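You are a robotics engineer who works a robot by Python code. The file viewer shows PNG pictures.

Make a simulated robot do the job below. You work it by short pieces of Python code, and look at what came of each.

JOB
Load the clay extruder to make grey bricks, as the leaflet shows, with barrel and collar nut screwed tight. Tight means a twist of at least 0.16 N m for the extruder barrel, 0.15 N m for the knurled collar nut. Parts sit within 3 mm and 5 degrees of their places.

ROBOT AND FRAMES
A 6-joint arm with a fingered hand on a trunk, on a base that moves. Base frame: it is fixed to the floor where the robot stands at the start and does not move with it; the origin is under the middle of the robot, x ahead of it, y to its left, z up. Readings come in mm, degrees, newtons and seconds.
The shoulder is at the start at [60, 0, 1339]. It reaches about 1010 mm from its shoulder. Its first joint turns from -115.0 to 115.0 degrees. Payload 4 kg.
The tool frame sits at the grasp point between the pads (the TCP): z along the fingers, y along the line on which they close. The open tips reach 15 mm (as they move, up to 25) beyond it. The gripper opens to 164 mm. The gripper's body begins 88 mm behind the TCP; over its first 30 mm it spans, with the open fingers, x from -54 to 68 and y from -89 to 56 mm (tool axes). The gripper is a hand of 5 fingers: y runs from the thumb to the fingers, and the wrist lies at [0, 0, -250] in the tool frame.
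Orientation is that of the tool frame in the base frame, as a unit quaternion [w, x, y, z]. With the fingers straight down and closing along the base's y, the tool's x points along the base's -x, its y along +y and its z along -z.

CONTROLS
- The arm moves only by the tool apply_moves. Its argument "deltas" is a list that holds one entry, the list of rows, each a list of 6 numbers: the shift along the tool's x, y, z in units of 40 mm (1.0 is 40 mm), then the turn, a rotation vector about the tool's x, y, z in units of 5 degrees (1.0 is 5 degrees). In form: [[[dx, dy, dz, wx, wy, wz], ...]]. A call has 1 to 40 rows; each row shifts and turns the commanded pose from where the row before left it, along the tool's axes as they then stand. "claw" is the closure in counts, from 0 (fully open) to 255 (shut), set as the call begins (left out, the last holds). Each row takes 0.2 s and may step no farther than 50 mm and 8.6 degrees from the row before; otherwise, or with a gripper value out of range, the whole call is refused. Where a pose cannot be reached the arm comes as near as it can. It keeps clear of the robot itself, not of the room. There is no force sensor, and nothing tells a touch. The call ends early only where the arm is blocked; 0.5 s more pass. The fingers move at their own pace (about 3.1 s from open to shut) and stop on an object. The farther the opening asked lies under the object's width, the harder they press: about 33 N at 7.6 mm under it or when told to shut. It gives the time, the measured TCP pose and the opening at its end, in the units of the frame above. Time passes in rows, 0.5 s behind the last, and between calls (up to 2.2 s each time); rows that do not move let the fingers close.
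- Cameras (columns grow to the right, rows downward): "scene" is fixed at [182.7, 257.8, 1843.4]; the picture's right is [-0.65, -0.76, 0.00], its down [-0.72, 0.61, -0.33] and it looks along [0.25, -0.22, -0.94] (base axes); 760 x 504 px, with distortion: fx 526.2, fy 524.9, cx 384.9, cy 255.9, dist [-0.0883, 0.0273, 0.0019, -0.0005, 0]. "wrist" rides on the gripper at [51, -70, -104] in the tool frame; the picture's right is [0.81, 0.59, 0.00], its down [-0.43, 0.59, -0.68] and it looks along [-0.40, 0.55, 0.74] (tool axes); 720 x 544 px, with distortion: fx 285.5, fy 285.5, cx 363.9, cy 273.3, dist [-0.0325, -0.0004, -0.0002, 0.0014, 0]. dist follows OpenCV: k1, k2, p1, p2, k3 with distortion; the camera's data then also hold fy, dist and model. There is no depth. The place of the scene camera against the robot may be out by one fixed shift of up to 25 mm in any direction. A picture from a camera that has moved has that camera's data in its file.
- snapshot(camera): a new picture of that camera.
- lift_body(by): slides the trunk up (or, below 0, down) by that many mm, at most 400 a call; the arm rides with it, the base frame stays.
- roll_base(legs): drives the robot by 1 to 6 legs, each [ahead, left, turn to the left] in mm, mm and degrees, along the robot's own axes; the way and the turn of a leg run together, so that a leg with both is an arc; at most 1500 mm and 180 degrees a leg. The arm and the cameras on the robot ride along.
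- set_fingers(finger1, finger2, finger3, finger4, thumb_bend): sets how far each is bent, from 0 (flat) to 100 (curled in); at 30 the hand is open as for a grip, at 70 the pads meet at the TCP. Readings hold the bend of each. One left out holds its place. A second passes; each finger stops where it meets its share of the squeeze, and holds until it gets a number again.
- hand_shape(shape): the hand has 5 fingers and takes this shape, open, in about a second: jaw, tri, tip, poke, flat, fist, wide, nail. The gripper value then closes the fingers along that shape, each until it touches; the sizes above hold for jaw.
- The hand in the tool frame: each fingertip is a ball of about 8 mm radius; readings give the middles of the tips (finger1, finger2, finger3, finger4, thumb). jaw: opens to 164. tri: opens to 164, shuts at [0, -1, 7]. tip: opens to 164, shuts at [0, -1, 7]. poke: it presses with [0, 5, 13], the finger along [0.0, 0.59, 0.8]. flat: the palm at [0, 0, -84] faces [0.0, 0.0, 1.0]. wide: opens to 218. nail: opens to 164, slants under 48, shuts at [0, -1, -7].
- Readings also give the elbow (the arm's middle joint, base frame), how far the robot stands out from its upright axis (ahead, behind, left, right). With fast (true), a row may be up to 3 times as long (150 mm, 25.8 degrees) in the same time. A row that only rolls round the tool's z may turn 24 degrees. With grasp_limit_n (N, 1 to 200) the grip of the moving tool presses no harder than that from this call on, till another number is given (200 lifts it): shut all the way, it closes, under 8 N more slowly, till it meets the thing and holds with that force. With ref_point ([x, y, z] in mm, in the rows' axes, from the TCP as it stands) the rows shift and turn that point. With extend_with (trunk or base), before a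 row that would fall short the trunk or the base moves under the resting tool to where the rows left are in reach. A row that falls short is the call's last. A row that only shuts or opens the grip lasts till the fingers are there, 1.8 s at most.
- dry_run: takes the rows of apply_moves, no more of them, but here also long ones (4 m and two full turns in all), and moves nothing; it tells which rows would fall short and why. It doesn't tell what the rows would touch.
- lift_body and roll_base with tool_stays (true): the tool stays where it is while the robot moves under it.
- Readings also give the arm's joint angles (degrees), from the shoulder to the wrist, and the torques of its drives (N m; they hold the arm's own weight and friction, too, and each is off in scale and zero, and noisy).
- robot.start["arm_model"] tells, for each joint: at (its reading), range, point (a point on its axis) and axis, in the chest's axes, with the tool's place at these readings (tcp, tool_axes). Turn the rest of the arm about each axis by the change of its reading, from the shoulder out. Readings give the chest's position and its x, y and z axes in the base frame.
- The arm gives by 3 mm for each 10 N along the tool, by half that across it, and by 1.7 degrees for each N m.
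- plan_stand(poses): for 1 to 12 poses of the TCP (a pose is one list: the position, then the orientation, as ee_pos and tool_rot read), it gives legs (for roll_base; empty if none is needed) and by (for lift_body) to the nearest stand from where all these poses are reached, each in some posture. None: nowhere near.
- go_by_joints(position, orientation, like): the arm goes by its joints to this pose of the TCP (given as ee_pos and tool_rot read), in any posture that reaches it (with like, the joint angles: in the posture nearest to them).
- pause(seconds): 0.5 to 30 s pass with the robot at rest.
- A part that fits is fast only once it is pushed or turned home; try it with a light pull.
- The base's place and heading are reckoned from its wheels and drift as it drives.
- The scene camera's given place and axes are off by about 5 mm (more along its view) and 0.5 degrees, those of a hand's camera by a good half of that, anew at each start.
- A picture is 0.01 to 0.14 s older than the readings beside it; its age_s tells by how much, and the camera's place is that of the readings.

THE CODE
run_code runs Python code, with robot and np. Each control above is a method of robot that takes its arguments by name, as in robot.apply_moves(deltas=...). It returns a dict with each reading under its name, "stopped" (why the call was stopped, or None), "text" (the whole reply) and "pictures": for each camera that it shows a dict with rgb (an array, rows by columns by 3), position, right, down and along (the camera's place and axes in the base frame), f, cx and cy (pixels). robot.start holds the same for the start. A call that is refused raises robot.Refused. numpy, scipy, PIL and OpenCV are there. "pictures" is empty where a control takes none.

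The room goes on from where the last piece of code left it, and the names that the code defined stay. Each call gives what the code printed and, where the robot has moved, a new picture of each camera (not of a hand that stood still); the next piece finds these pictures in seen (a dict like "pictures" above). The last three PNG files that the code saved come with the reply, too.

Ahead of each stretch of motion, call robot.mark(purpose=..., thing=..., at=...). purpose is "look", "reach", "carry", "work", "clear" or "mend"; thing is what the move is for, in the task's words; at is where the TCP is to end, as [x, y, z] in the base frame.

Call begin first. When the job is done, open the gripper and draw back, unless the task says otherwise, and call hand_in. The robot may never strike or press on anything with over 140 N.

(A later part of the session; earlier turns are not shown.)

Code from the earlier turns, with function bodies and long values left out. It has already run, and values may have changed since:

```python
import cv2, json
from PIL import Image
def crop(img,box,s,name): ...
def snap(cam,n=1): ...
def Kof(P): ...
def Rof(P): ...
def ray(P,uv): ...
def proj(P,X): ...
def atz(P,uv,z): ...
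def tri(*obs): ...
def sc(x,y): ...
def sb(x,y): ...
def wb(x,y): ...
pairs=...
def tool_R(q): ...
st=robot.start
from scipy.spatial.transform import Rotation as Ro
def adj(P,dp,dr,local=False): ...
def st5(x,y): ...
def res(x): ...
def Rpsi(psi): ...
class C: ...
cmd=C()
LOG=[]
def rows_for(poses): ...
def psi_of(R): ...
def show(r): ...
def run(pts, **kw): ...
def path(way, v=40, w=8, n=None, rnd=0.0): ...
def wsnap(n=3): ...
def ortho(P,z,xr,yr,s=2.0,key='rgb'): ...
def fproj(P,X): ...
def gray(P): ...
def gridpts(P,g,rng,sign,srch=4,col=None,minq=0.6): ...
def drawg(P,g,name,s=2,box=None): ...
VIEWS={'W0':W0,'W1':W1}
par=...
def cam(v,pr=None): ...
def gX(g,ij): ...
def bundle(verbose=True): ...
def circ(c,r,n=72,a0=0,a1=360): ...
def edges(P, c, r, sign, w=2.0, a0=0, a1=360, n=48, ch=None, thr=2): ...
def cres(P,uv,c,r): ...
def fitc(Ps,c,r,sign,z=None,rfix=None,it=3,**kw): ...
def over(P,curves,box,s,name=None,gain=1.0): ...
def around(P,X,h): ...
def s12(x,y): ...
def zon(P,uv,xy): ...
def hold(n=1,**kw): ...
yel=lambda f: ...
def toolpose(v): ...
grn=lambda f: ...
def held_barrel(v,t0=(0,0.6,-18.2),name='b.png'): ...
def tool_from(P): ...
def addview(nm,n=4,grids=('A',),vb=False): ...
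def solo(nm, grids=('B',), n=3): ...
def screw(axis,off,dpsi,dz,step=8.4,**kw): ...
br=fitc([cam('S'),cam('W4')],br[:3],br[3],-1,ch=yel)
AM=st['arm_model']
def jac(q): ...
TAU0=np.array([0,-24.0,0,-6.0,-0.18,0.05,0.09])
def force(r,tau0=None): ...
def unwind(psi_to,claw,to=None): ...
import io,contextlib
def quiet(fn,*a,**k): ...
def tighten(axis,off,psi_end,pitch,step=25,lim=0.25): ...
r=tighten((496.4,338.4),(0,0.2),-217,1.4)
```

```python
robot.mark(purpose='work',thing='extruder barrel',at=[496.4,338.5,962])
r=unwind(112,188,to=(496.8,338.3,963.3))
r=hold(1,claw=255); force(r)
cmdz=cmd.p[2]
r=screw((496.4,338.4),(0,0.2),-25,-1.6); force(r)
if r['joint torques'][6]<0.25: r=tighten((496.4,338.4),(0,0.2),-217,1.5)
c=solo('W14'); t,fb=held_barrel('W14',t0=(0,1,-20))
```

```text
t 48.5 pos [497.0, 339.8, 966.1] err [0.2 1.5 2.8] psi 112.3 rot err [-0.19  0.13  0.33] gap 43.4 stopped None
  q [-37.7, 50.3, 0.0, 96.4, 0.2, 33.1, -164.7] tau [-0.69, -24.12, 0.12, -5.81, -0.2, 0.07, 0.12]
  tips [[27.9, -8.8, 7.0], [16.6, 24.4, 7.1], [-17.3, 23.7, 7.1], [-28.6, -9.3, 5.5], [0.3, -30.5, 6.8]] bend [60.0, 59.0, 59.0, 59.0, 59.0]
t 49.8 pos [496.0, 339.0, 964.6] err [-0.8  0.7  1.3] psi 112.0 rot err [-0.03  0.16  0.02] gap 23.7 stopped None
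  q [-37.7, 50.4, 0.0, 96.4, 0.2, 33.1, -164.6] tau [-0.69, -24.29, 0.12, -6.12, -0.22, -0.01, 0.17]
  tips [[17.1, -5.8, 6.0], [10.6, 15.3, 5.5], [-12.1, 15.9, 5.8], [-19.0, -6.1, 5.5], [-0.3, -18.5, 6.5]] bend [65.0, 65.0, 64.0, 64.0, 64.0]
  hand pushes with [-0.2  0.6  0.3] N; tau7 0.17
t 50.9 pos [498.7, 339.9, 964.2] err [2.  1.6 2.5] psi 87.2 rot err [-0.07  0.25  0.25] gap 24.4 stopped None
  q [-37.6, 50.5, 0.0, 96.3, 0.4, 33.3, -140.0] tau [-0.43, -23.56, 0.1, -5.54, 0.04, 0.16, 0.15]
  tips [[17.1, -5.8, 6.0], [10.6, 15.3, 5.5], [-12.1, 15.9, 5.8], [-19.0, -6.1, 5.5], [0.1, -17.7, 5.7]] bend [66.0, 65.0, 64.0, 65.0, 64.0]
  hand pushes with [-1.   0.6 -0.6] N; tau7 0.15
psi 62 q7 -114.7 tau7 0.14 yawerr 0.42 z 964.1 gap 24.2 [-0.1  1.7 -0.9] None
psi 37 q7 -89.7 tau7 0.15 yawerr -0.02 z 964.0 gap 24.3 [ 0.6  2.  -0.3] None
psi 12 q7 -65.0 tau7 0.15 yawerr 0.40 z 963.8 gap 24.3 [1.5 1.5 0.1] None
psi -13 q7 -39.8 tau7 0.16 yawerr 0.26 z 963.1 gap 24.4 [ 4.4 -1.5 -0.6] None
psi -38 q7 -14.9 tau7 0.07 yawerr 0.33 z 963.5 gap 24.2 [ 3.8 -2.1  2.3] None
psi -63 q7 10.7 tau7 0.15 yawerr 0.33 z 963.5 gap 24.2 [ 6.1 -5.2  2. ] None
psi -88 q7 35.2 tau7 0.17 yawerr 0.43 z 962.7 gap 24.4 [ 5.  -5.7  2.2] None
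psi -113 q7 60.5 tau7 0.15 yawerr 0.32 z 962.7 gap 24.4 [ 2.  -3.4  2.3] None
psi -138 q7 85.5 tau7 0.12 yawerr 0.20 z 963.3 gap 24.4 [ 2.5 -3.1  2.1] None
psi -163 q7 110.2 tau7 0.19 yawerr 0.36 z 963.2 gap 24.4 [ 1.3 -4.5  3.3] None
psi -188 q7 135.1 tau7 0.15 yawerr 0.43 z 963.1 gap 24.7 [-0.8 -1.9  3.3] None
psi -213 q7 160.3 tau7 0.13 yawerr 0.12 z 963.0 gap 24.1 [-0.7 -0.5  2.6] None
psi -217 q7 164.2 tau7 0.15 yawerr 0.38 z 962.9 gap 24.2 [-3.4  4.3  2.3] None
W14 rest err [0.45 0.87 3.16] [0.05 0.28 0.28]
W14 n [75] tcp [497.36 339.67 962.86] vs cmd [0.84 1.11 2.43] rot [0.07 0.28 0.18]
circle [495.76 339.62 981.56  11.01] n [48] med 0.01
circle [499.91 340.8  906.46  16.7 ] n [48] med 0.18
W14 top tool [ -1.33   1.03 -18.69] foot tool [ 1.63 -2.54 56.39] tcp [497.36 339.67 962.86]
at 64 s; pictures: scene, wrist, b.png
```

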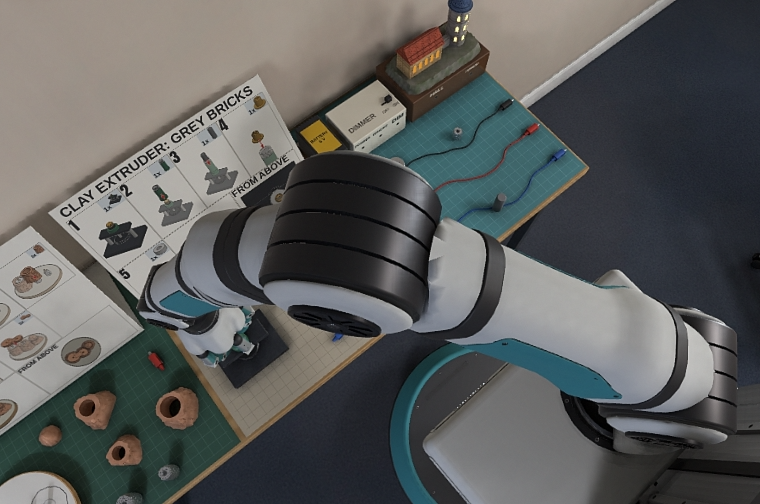

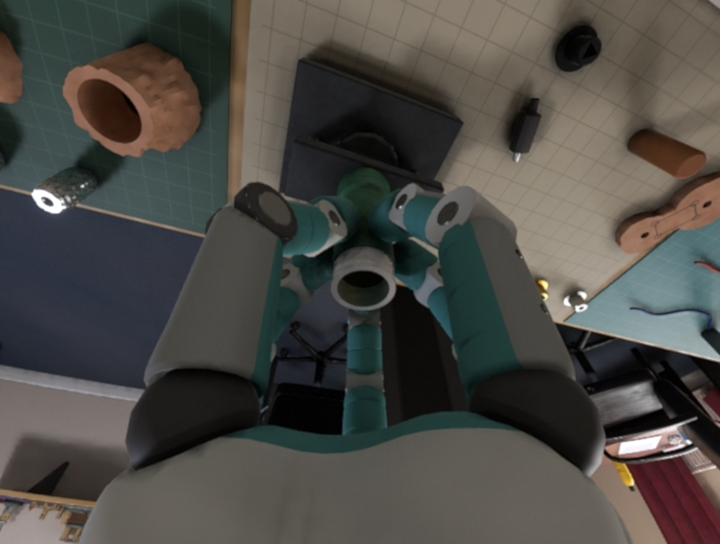

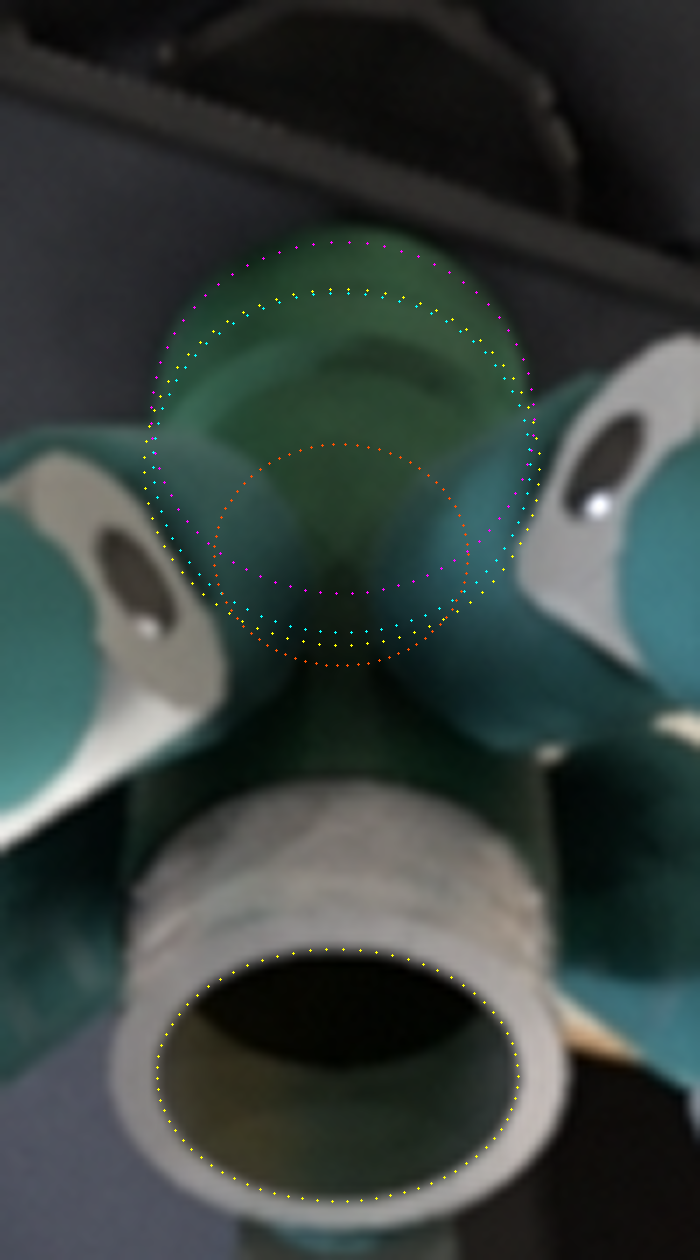

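```python
robot.mark(purpose='work',thing='extruder barrel',at=[496,339.6,962])
r=unwind(112,188,to=(495.6,338.3,cmd.p[2]))
r=hold(1,claw=255); force(r)
r=screw((495.6,338.3),(0,0.2),-20,-1.6); force(r)
if r['joint torques'][6]<0.25: r=tighten((495.6,338.3),(0,0.2),-217,1.5,step=20)
c=solo('W15'); t,fb=held_barrel('W15',t0=(0,1,-19))
```

```text
t 68.4 pos [494.8, 339.8, 963.4] err [-0.8  1.5  3. ] psi 112.4 rot err [-0.1   0.06  0.43] gap 42.9 stopped None
  q [-37.8, 50.4, 0.0, 96.7, -0.1, 32.9, -164.6] tau [-0.14, -23.79, 0.01, -6.04, -0.18, 0.11, 0.2]
  tips [[29.2, -9.4, 6.0], [16.4, 24.6, 7.6], [-17.0, 24.0, 6.2], [-27.9, -9.1, 7.4], [0.3, -28.9, 6.9]] bend [59.0, 60.0, 60.0, 59.0, 60.0]
t 69.7 pos [495.4, 339.2, 964.5] err [-0.2  0.9  4.1] psi 112.3 rot err [-0.16 -0.03  0.33] gap 23.6 stopped None
  q [-37.8, 50.4, 0.0, 96.7, -0.1, 32.8, -164.4] tau [-0.47, -23.77, 0.04, -5.47, -0.19, 0.26, 0.12]
  tips [[18.3, -6.0, 5.5], [10.8, 14.4, 5.6], [-11.8, 15.0, 7.5], [-18.3, -6.2, 7.8], [-0.8, -19.2, 7.4]] bend [65.0, 65.0, 65.0, 64.0, 64.0]
  hand pushes with [-1.  -0.2  0.1] N; tau7 0.12
t 70.8 pos [495.7, 338.5, 962.7] err [-0.1  0.2  3.9] psi 92.3 rot err [ 0.09 -0.24  0.27] gap 24.0 stopped None
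  q [-37.8, 50.4, 0.0, 96.8, -0.1, 32.5, -144.3] tau [-0.01, -23.12, -0.07, -4.6, -0.27, 0.51, 0.14]
  tips [[18.3, -6.0, 5.5], [11.0, 14.4, 6.0], [-11.3, 14.8, 6.4], [-19.3, -6.1, 6.4], [0.3, -19.4, 6.1]] bend [65.0, 66.0, 65.0, 64.0, 64.0]
  hand pushes with [-1.3 -1.4 -0.5] N; tau7 0.14
psi 72 q7 -124.2 tau7 0.23 yawerr 0.18 z 962.6 gap 23.9 [ 0.5  0.3 -0.8] None
psi 52 q7 -104.3 tau7 0.20 yawerr 0.31 z 962.9 gap 23.9 [ 3.3 -2.8 -0.3] None
psi 32 q7 -84.4 tau7 0.20 yawerr 0.41 z 962.8 gap 23.9 [ 2.3 -4.1  0.9] None
psi 12 q7 -64.8 tau7 0.37 yawerr 0.86 z 962.1 gap 24.8 [ 1.4 -3.9  2.6] None
W15 rest err [-0.21  0.73  4.41] [-0.44  0.13  0.91]
W15 n [58] tcp [495.58 340.15 962.03] vs cmd [-0.06  2.05  3.53] rot [-0.37  0.08  0.88]
circle [495.83 339.8  981.3   11.01] n [48] med 0.09
circle [494.28 336.19 906.2   16.7 ] n [48] med 0.18
W15 top tool [ -0.11  -0.51 -19.27] foot tool [ 2.   -3.24 55.85] tcp [495.58 340.15 962.03]
at 75 s; pictures: scene, wrist, b.png
```

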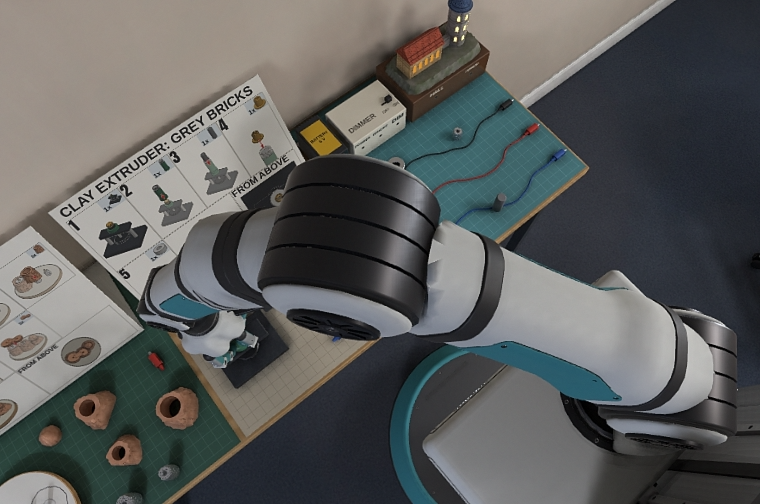

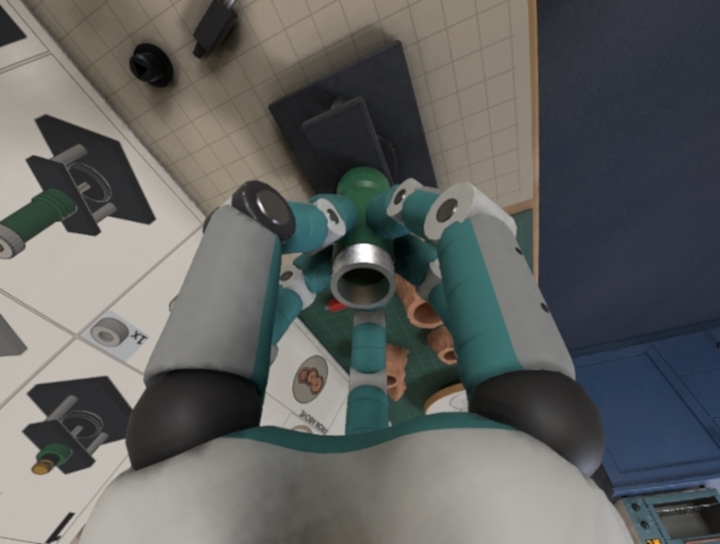

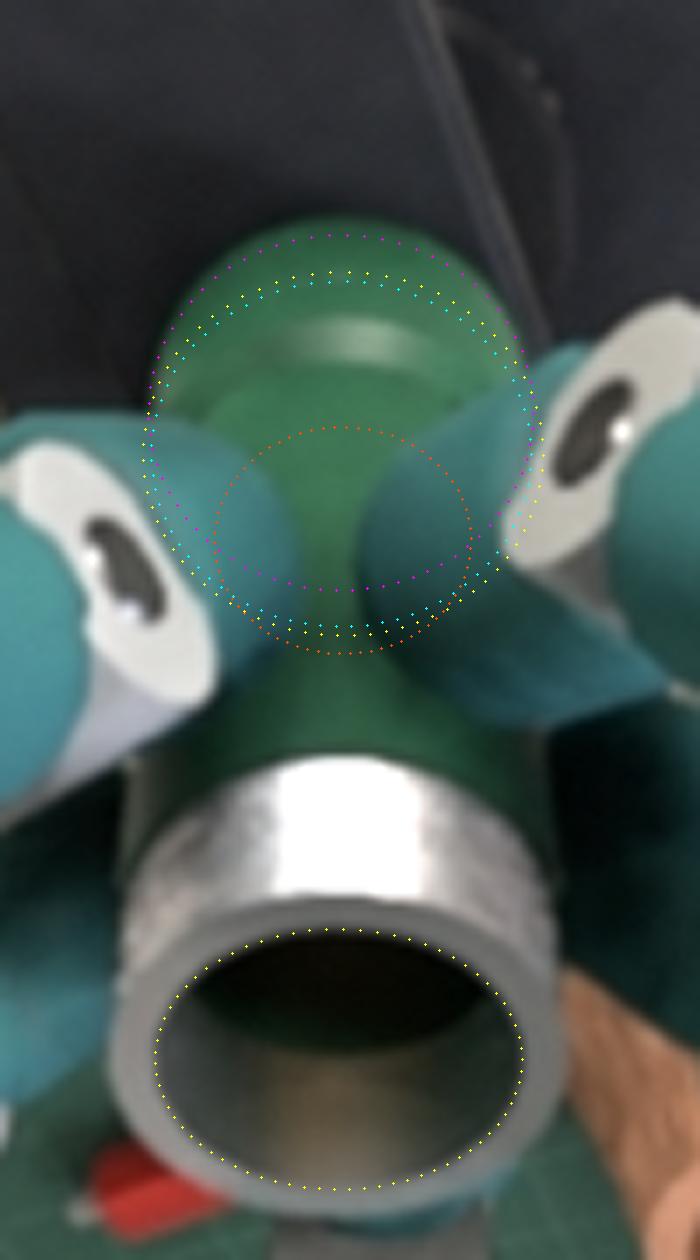

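```python
print([l['joint torques'][6] for l in LOG[:9]])
def rect(c,a,b,th,z,n=30):
    Rz=Ro.from_euler('z',th,degrees=True).as_matrix()[:2,:2]; t=np.linspace(-1,1,n); o=np.ones(n)
    p=np.vstack([np.c_[a*t,b*o],np.c_[a*t,-b*o],np.c_[a*o,b*t],np.c_[-a*o,b*t]])@Rz.T+c
    return np.c_[p,np.full(len(p),z)]
ims=[ortho(cam(v),830,(420,570),(250,420),4) for v in ('W4','W9','W14','W15')]
ims=[np.clip(i*1.6,0,255).astype(np.uint8) for i in ims]
for im in ims:
    for X in rect(br[:2],51,62,-1.3,830): cv2.circle(im,(int((420-X[1])*4),int((570-X[0])*4)),1,(255,255,0),-1)
Image.fromarray(np.vstack([np.hstack(ims[:2]),np.hstack(ims[2:])])).save('a.png')
```

```text
[0.08, 0.11, 0.14, 0.1, 0.0, 0.11, 0.1, 0.13, 0.13]
at 75 s; pictures: a.png
```

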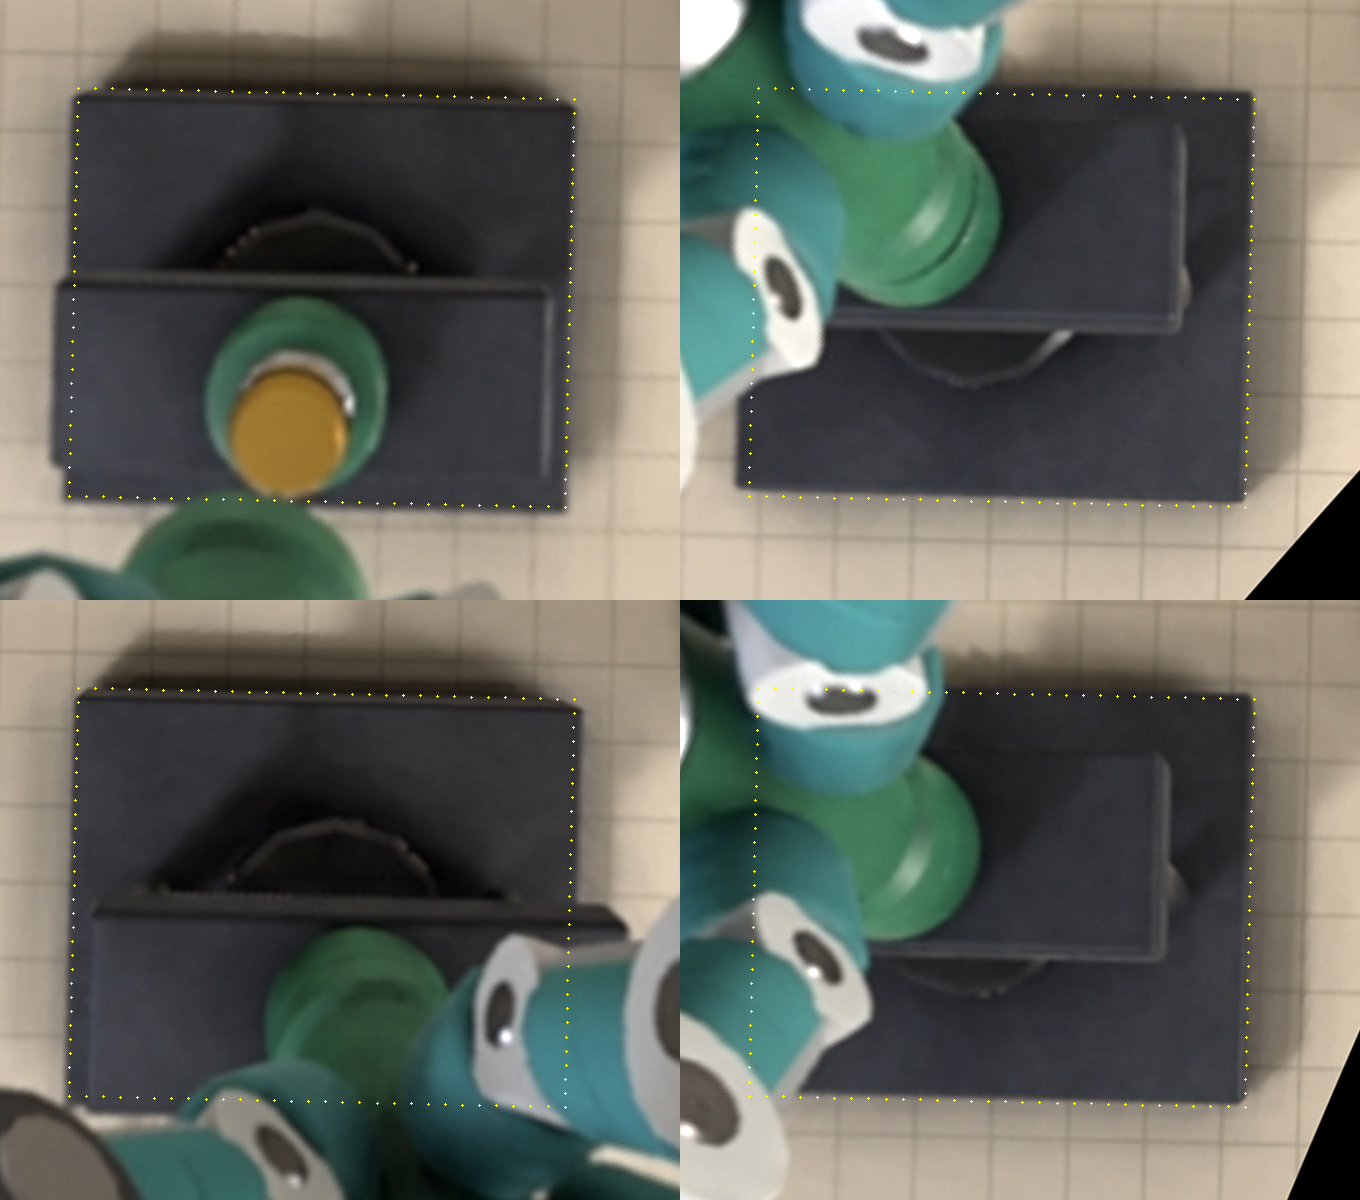

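```python
r=screw((495.6,338.3),(0,0.2),-12,-0.05,step=4); force(r)
c=solo('W16'); t,fb=held_barrel('W16',t0=(0,-.5,-19.2),name=None)
```

```text
t 75.7 pos [494.9, 341.6, 961.9] err [-0.7  3.5  3.4] psi 1.0 rot err [0.   0.   1.03] gap 24.5 stopped None
  q [-37.9, 50.8, 0.0, 96.3, 0.0, 32.9, -53.0] tau [3.75, -23.5, -0.18, -5.61, -0.52, 0.16, 0.43]
  tips [[16.1, -9.4, 4.5], [13.1, 13.8, 5.8], [-8.0, 16.7, 5.7], [-19.0, -2.9, 6.9], [0.4, -18.3, 6.1]] bend [66.0, 66.0, 66.0, 65.0, 64.0]
  hand pushes with [ 2.8 -4.3 -0.6] N; tau7 0.43
W16 rest err [-0.03  2.18  4.23] [-0.16  0.03  0.88]
W16 n [63] tcp [495.32 340.3  961.83] vs cmd [-0.28  2.2   3.38] rot [-0.2   0.05  0.82]
circle [495.91 339.76 981.34  11.01] n [48] med 0.11
circle [493.48 336.49 906.24  16.7 ] n [48] med 0.18
W16 top tool [ -0.57  -0.61 -19.51] foot tool [ 1.85 -3.58 55.6 ] tcp [495.32 340.3  961.83]
at 76 s; pictures: scene, wrist
```

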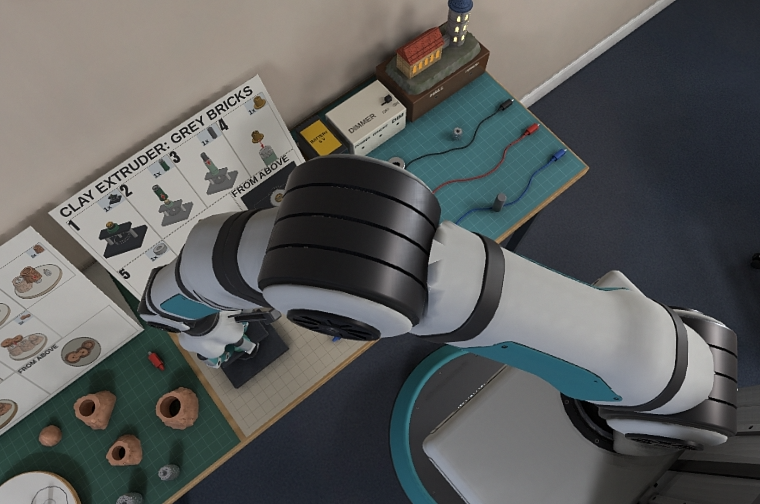

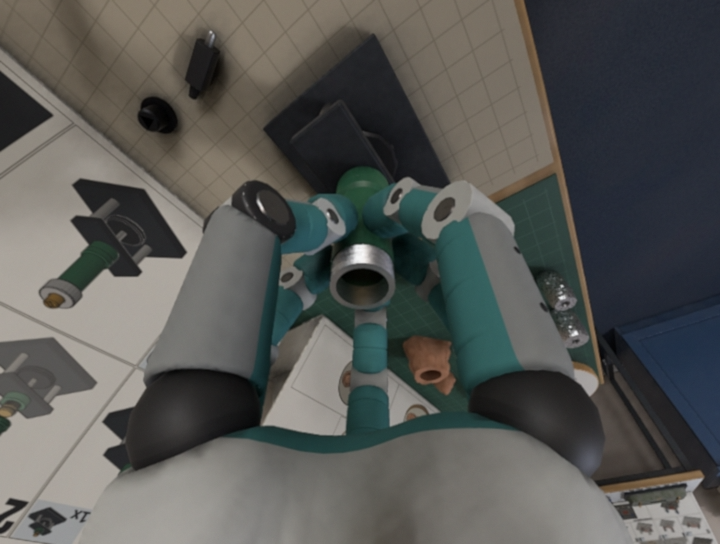

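```python
BT=np.array([495.7,339.7,981.3]); ZT=par['A'][2]
cS,c0,c2,c3=cam('S'),cam('W0'),cam('W2'),cam('W3')
X=tri((cS,pairs['clay top'][0]),(c0,pairs['clay top'][1]))[0]; print(X)
red=lambda f: f[...,0]-0.5*(f[...,1]+f[...,2])
cl=fitc([cS,c0,c2,c3],X,9.3,0,w=1.8,thr=1.5)
a=over(c3,[circ(cl,cl[3]),circ([*cl[:2],ZT],cl[3])],(495,145,605,255),8,None,1.5)
X=tri((cS,pairs['nut top'][0]),(c0,pairs['nut top'][1]))[0]; print(X)
nt=fitc([cS,c0],X,18,-1,ch=red,w=1.5,thr=1)
b=over(c0,[circ(nt,nt[3]),circ([*nt[:2],ZT],nt[3]),circ(nt,8)],(299,265,339,305),22,None,1.5)
Image.fromarray(np.hstack([a,b])).save('a.png')
ims=[over(cam(v),[],around(cam(v),[404,90.5,830],22),14,None,1.3)[:600,:600] for v in ('W4','W5','W8','W12')]
Image.fromarray(np.vstack([np.hstack(ims[:2]),np.hstack(ims[2:])])).save('b.png')
Image.fromarray(cv2.resize(VIEWS['W10']['rgb'][190:430,360:660],None,fx=4,fy=4,interpolation=cv2.INTER_CUBIC)).save('c.png')
```

```text
[ 399.64068955 -239.09378858  874.39711887]
circle [ 399.92 -239.71  874.67    9.38] n [48, 48, 43, 43] med 0.4
[ 612.94883184 -137.90004752  835.11018773]
circle [ 612.89 -137.78  835.47   19.11] n [48, 48] med 0.2
at 76 s; pictures: a.png, b.png, c.png
```

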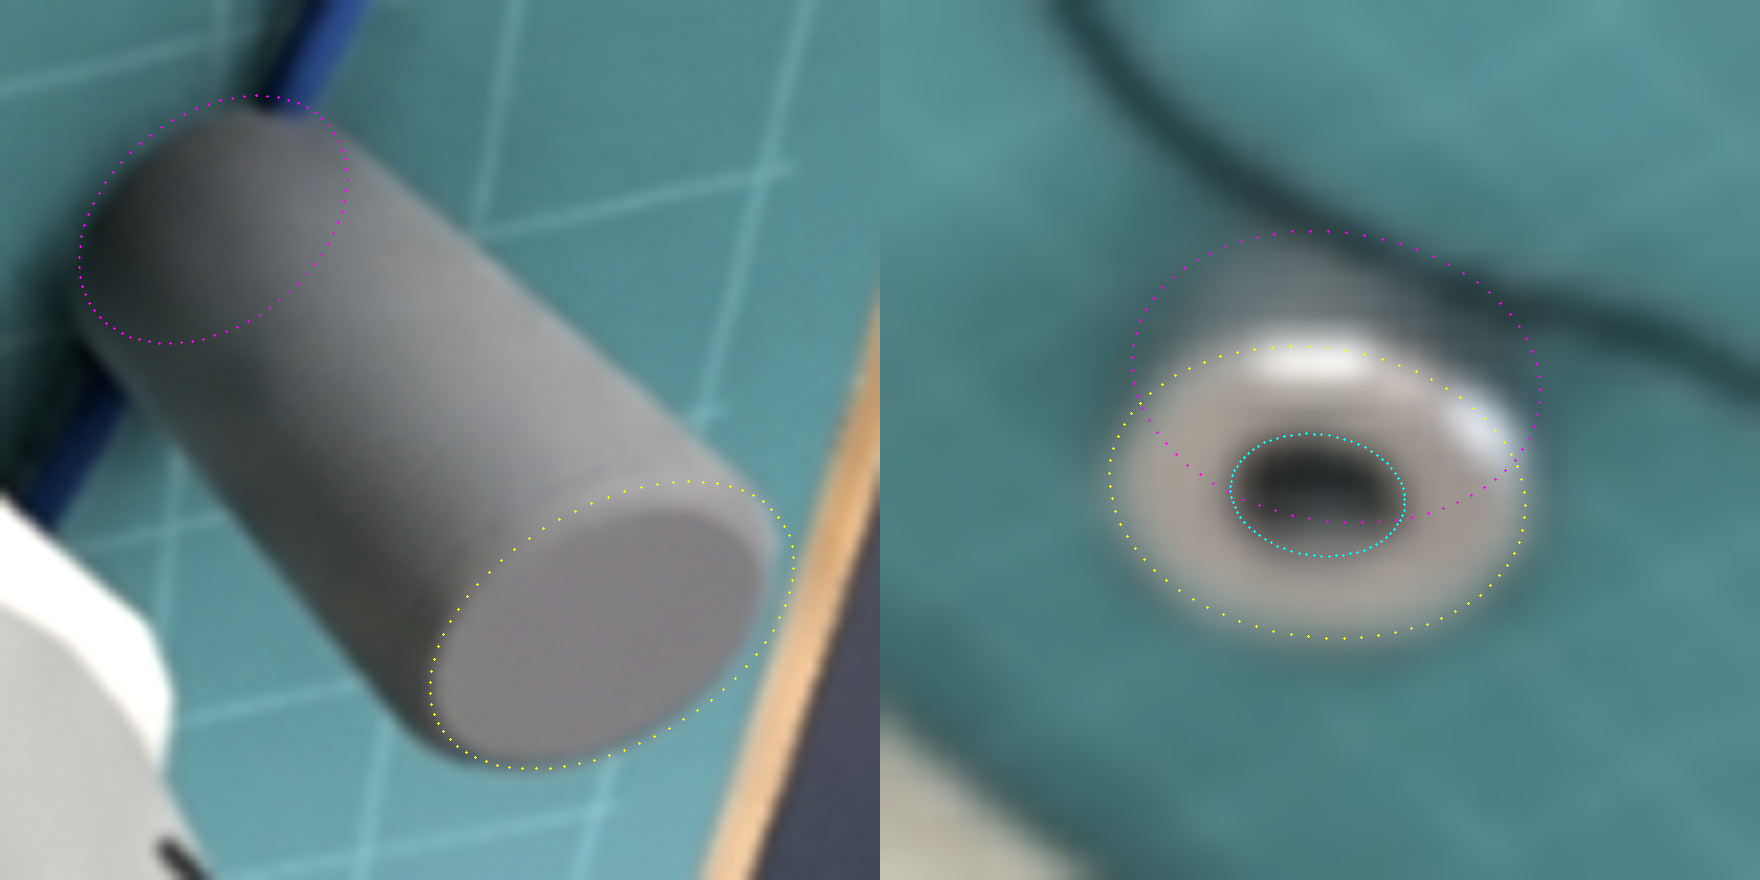

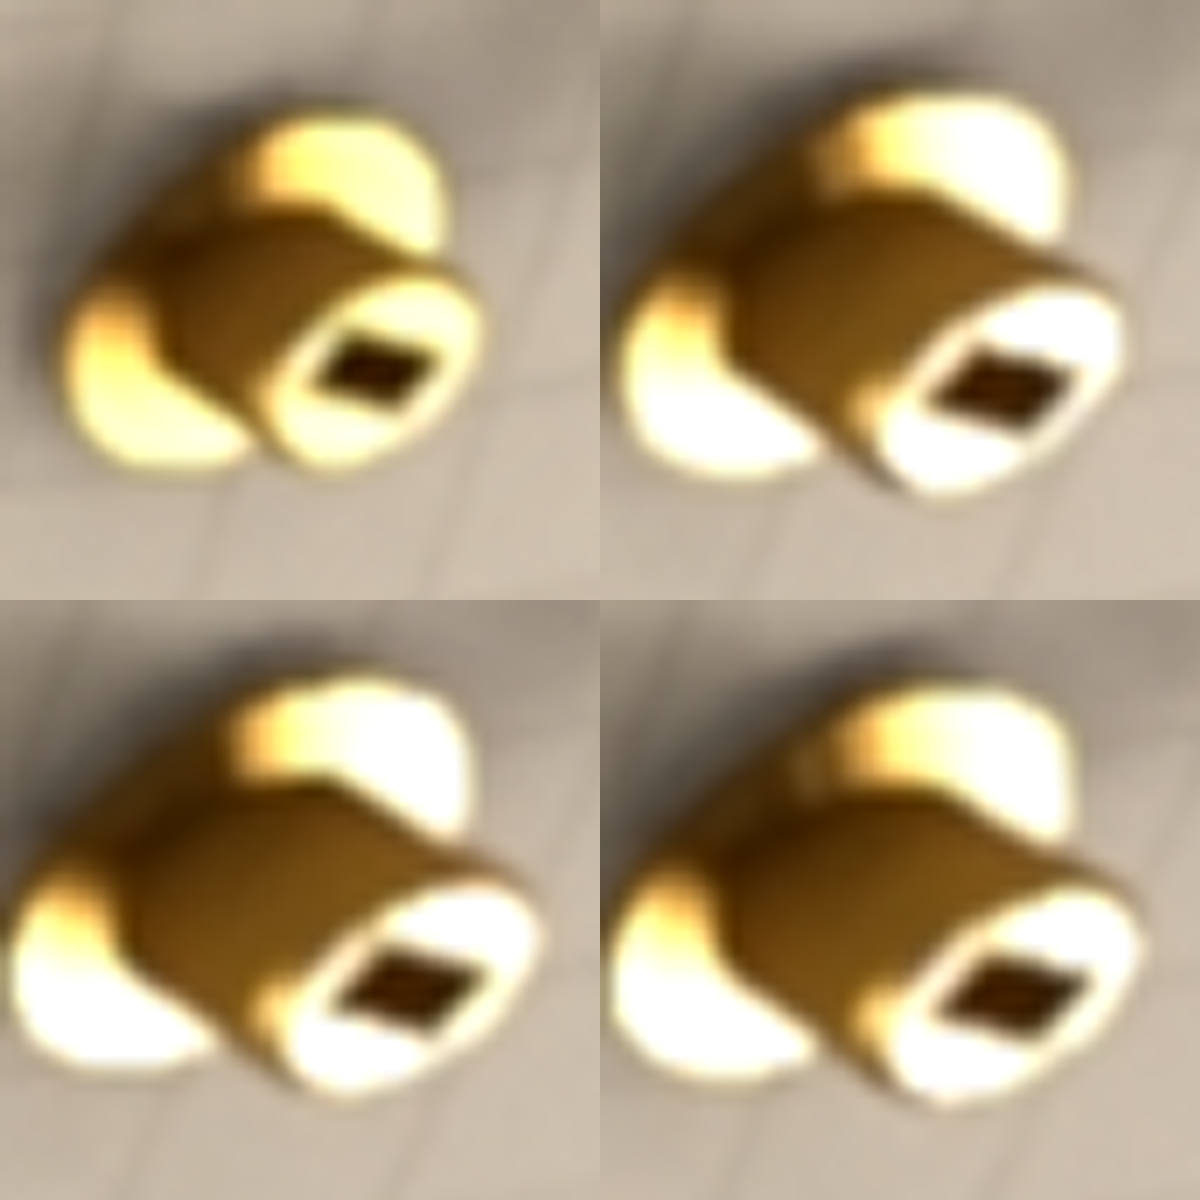

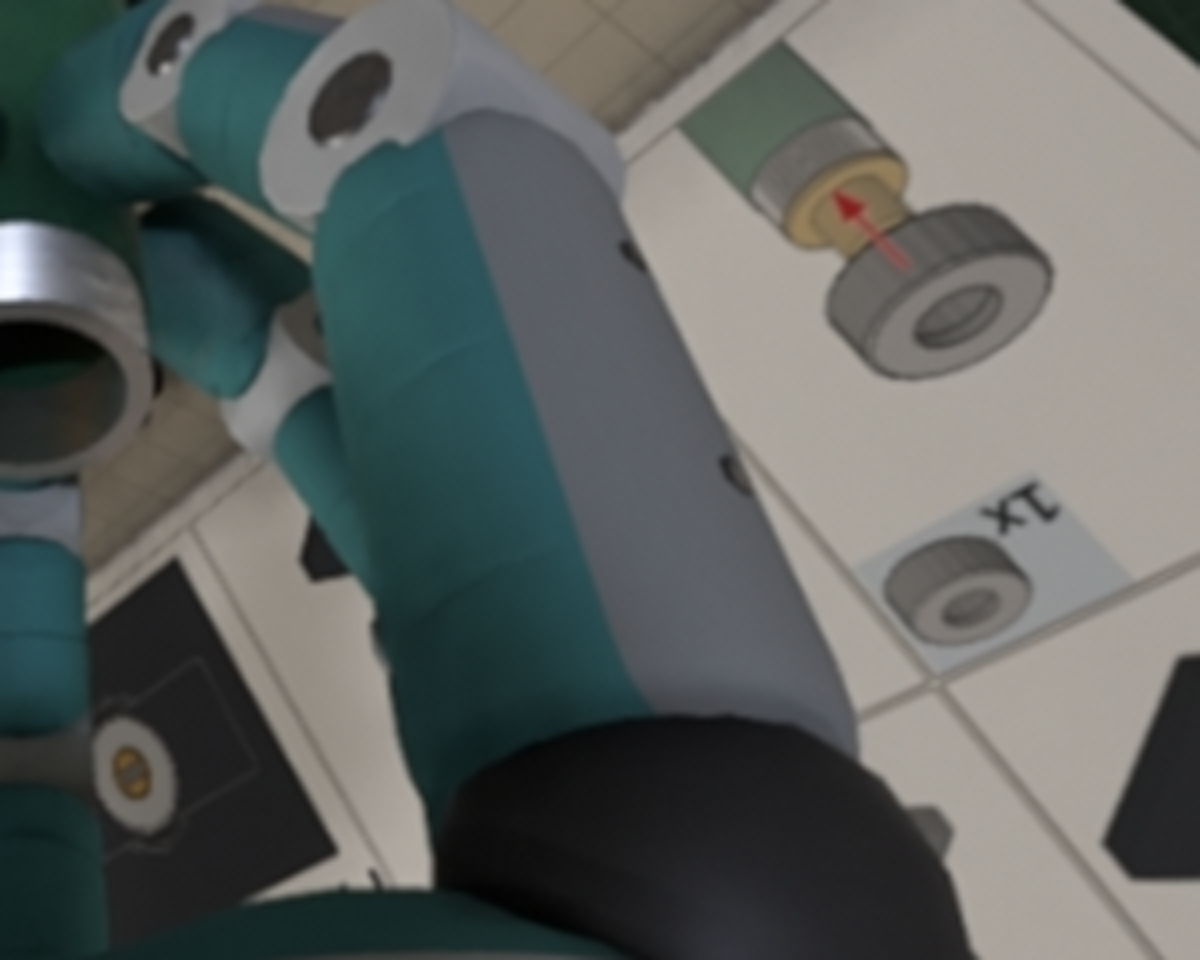

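```python
cmd.p=cmd.p+np.array([0.3,0.5,2.7])
robot.mark(purpose='clear',thing='extruder barrel',at=[496,339,1020])
p0=cmd.p.copy()
pts=[(*p0,0)]+path([(p0[0],p0[1],1035,0),(470,200,1035,0),(400.5,-240,975,0),(400.5,-240,905,0)],v=42,rnd=1.0)
k=next(i for i,a in enumerate(pts) if a[2]>1010)
robot.mark(purpose='reach',thing='grey clay',at=[400.5,-240,905])
r=run(pts,claw=186)
c=solo('W17',grids=('A',))
cl2=fitc([c],cl[:3],8.3,0,z=875,w=2,thr=1.5)
over(c,[circ(cl2,cl2[3]),circ([*cl[:2],ZT],9.4),circ([*cl[:2],873],9.4)],(310,130,420,280),7,'a.png',1.5);
```

```text
t 82.1 pos [402.4, -240.7, 905.2] err [ 1.9 -0.7  0.2] psi 0.3 rot err [0.   0.11 0.34] gap 43.6 stopped None
  q [35.1, 48.6, 0.0, 118.6, 0.0, 12.7, -125.3] tau [-0.77, -20.61, -0.01, -3.71, -0.21, 0.05, 0.14]
  tips [[28.8, -8.7, 7.2], [17.1, 24.7, 5.9], [-17.6, 24.3, 6.7], [-29.4, -8.9, 7.1], [0.2, -30.3, 6.7]] bend [59.0, 59.0, 59.0, 59.0, 59.0]
W17 rest err [ 1.34 -1.35  0.99] [-0.17  0.01  0.28]
W17 n [109] tcp [ 402.73 -241.28  906.58] vs cmd [ 2.23 -1.28  1.58] rot [-0.12 -0.01  0.25]
circle [ 399.58 -239.06  875.      8.75] n [48] med 0.23
at 82 s; pictures: scene, wrist, a.png
```

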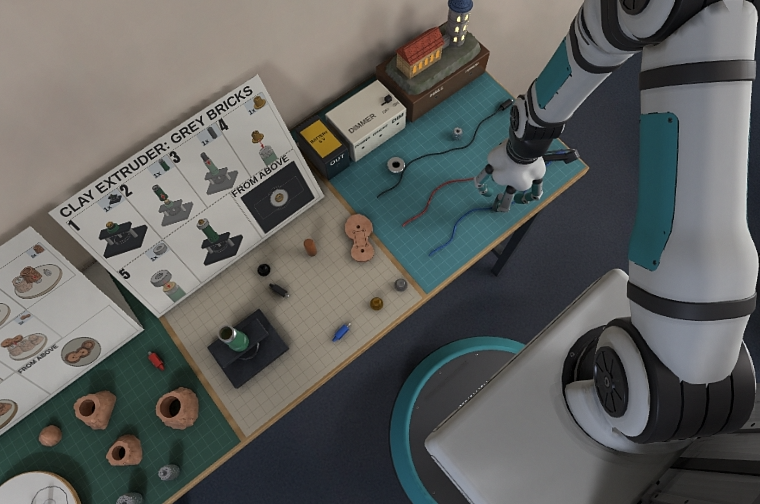

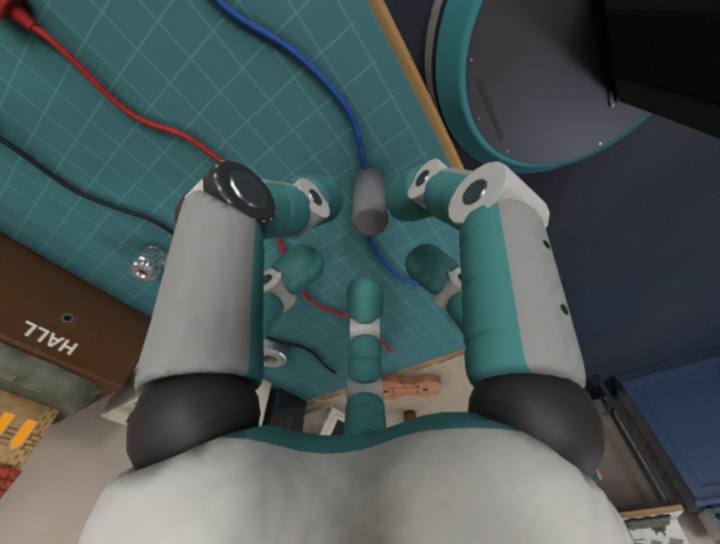

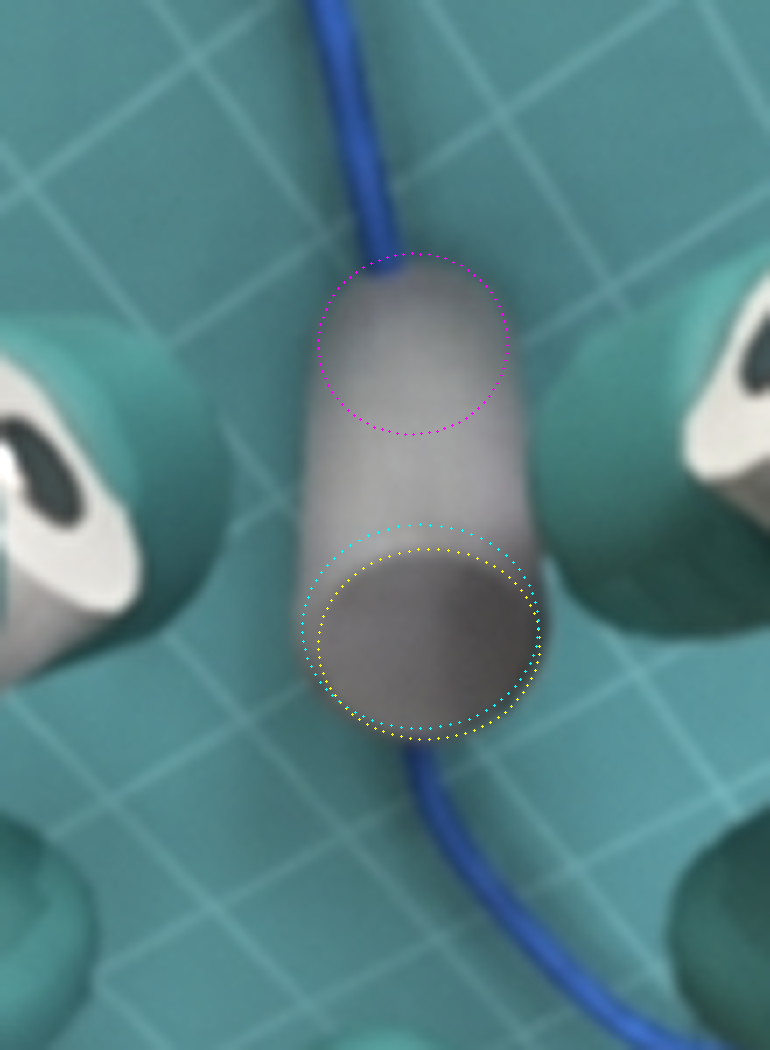

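```python
robot.mark(purpose='reach',thing='grey clay',at=[399.8,-239.3,872])
r=run(path([(397.7,-238.1,890,0),(397.7,-238.1,870.5,0)],v=12,rnd=.5),claw=200)
c=solo('W18',grids=('A',))
cl3=fitc([c],cl2[:3],8.5,0,z=875,w=2,thr=1.5)
over(c,[circ(cl3,cl3[3]),circ([*cl3[:2],ZT],10),circ([*cl3[:2],873],10)],(310,150,420,320),6,'a.png',1.5);
print(cl3[:2]-toolpose('W18')[0][:2])
```

```text
t 83.5 pos [401.0, -237.8, 872.3] err [3.3 0.3 1.8] psi 0.3 rot err [0.   0.11 0.34] gap 35.4 stopped None
  q [35.0, 53.9, 0.0, 116.5, 0.0, 9.6, -125.3] tau [0.35, -21.69, -0.21, -2.22, -0.22, 0.01, 0.07]
  tips [[24.0, -8.1, 6.3], [14.9, 21.1, 7.0], [-15.1, 20.3, 6.8], [-24.4, -7.5, 6.4], [0.2, -26.1, 7.1]] bend [62.0, 61.0, 62.0, 61.0, 61.0]
W18 rest err [ 2.36 -0.95  2.52] [-0.13  0.03  0.32]
W18 n [95] tcp [ 400.16 -238.43  872.46] vs cmd [ 2.46 -0.33  1.96] rot [-0.08  0.03  0.25]
circle [ 399.82 -239.53  875.      8.69] n [48] med 0.55
[-0.34686693 -1.09916366]
at 83 s; pictures: scene, wrist, a.png
```

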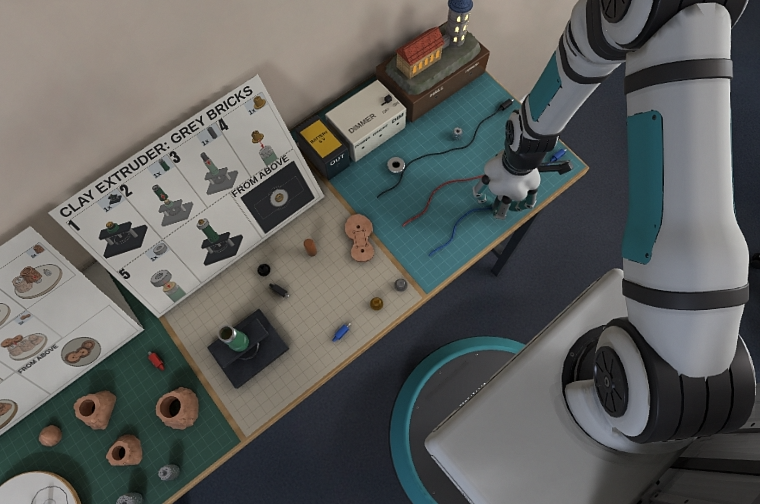

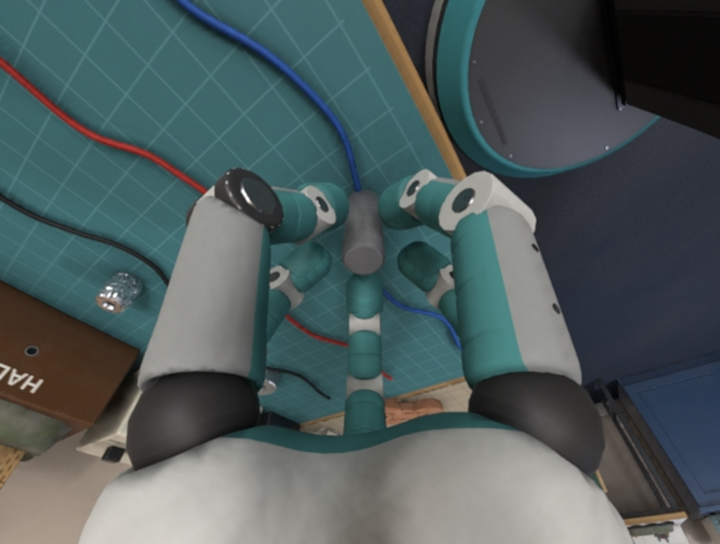

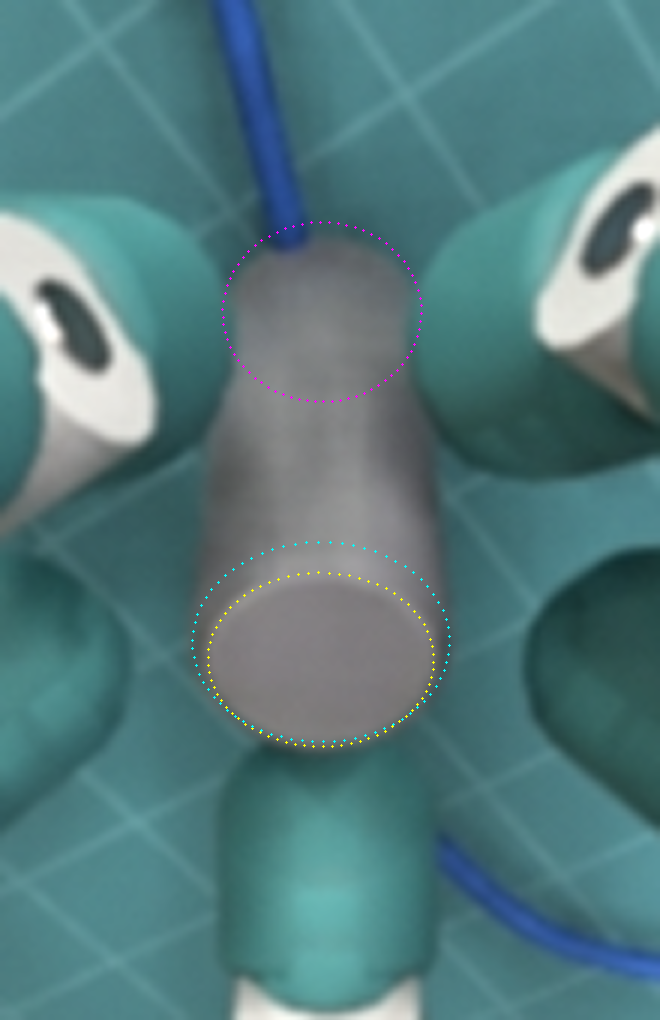

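```python
r=run([(397.6,-238.6,870.5,0)],claw=255,grasp_limit_n=12)
c=solo('W19',grids=('A',))
cl4=fitc([c],cl3[:3],8.5,0,z=875.3,w=2,thr=1.5)
over(c,[circ(cl4,cl4[3]),circ([*cl3[:2],ZT+1],9.5),circ([*cl4[:2],873],10)],(310,150,420,320),6,'a.png',1.5);
print(cl4[:2]-toolpose('W19')[0][:2])
```

```text
t 84.8 pos [399.6, -240.7, 872.0] err [ 2.  -2.1  1.5] psi 0.3 rot err [0.   0.11 0.34] gap 15.5 stopped None
  q [35.2, 54.0, 0.0, 116.4, 0.0, 9.5, -125.4] tau [-0.23, -20.75, -0.28, -2.95, -0.18, 0.03, 0.1]
  tips [[15.0, -5.4, 6.4], [8.8, 12.9, 6.8], [-10.0, 13.6, 7.0], [-15.1, -5.5, 6.8], [-0.2, -15.7, 6.6]] bend [66.0, 66.0, 66.0, 66.0, 66.0]
W19 rest err [ 1.89 -0.7   1.2 ] [-0.14 -0.07  0.27]
W19 n [96] tcp [ 399.7  -239.7   871.38] vs cmd [ 2.1  -1.1   0.88] rot [-0.09  0.02  0.25]
circle [ 399.4  -240.13  875.3     8.9 ] n [43] med 0.18
[-0.30023209 -0.42685323]
at 85 s; pictures: scene, wrist, a.png
```

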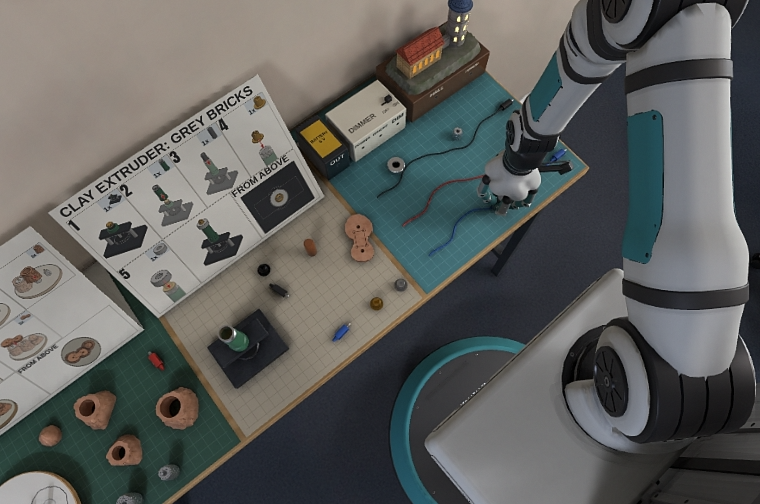

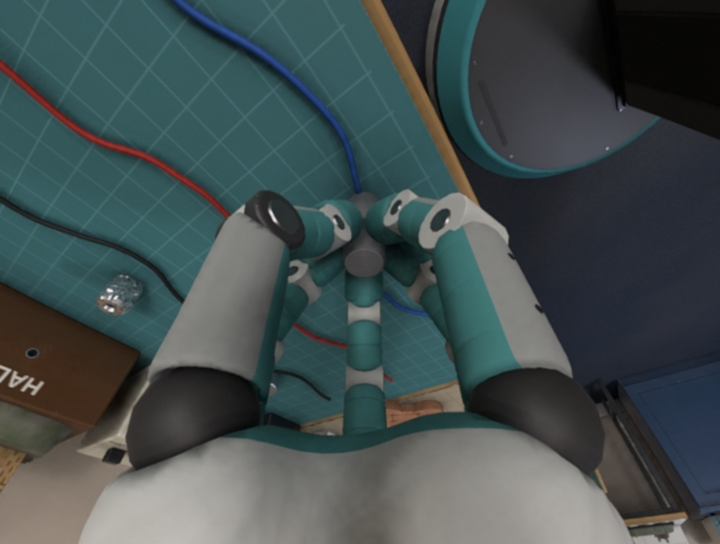

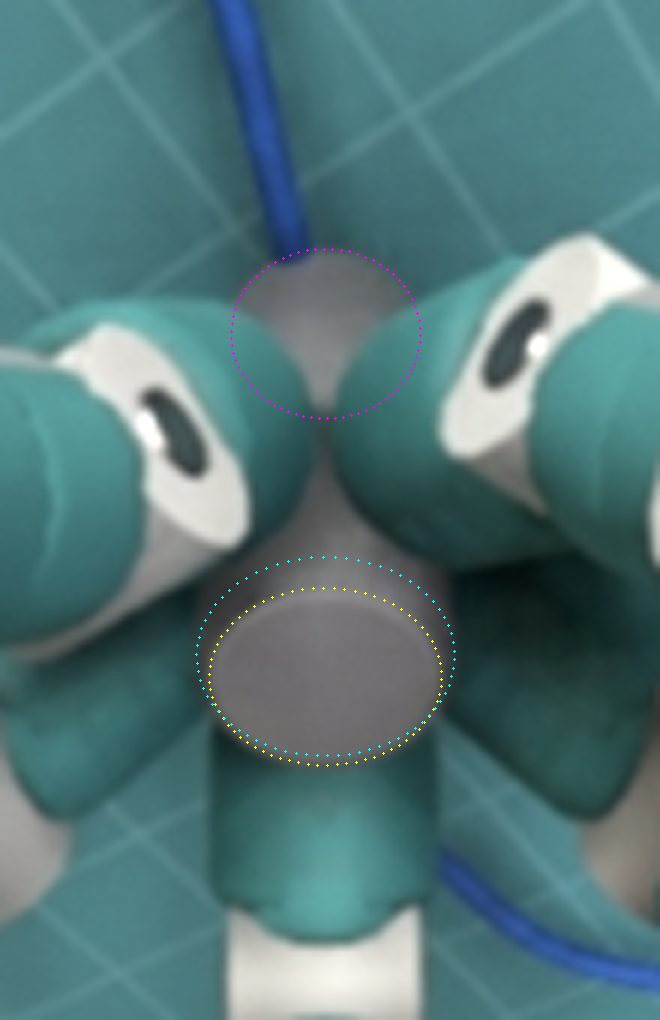

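```python
robot.mark(purpose='carry',thing='grey clay',at=[495.7,339.7,1048])
r=run(path([(397.6,-238.6,950,0),(470,180,1070,0),(495,338.5,1070,0),(495,338.5,1047,0)],v=42,rnd=1.0))
c=solo('W20',grids=('B',))
p,R=toolpose('W20')
p19,R19=toolpose('W19')
ctop=R19.T@(cl4[:3]-p19); cfoot=R19.T@(np.r_[cl3[:2],ZT+1]-p19); print(ctop,cfoot)
over(c,[circ(p+R@ctop,8.9),circ(p+R@cfoot,9.5),circ(BT,11),circ(BT,13.9)],(310,150,420,320),6,'a.png',1.5);
```

```text
t 89.8 pos [496.0, 337.9, 1046.3] err [ 1.  -0.6 -0.7] psi 0.2 rot err [-0.11  0.11  0.23] gap 16.4 stopped None
  q [-37.8, 40.5, 0.0, 99.3, 0.0, 40.1, -52.4] tau [-1.24, -23.02, 0.05, -6.69, -0.15, 0.17, 0.19]
  tips [[13.8, -4.9, 5.9], [8.8, 12.5, 6.6], [-9.3, 12.7, 6.6], [-13.9, -5.5, 7.4], [0.2, -14.7, 6.2]] bend [67.0, 67.0, 66.0, 66.0, 66.0]
W20 rest err [0.73 0.67 0.13] [-0.2   0.03  0.26]
W20 n [83] tcp [ 495.35  339.13 1045.55] vs cmd [ 0.35  0.63 -1.45] rot [-0.19  0.05  0.19]
[ 0.30319535 -0.43193304 -3.91890633] [-0.13173577  0.2478018  50.19963676]
at 90 s; pictures: scene, wrist, a.png
```

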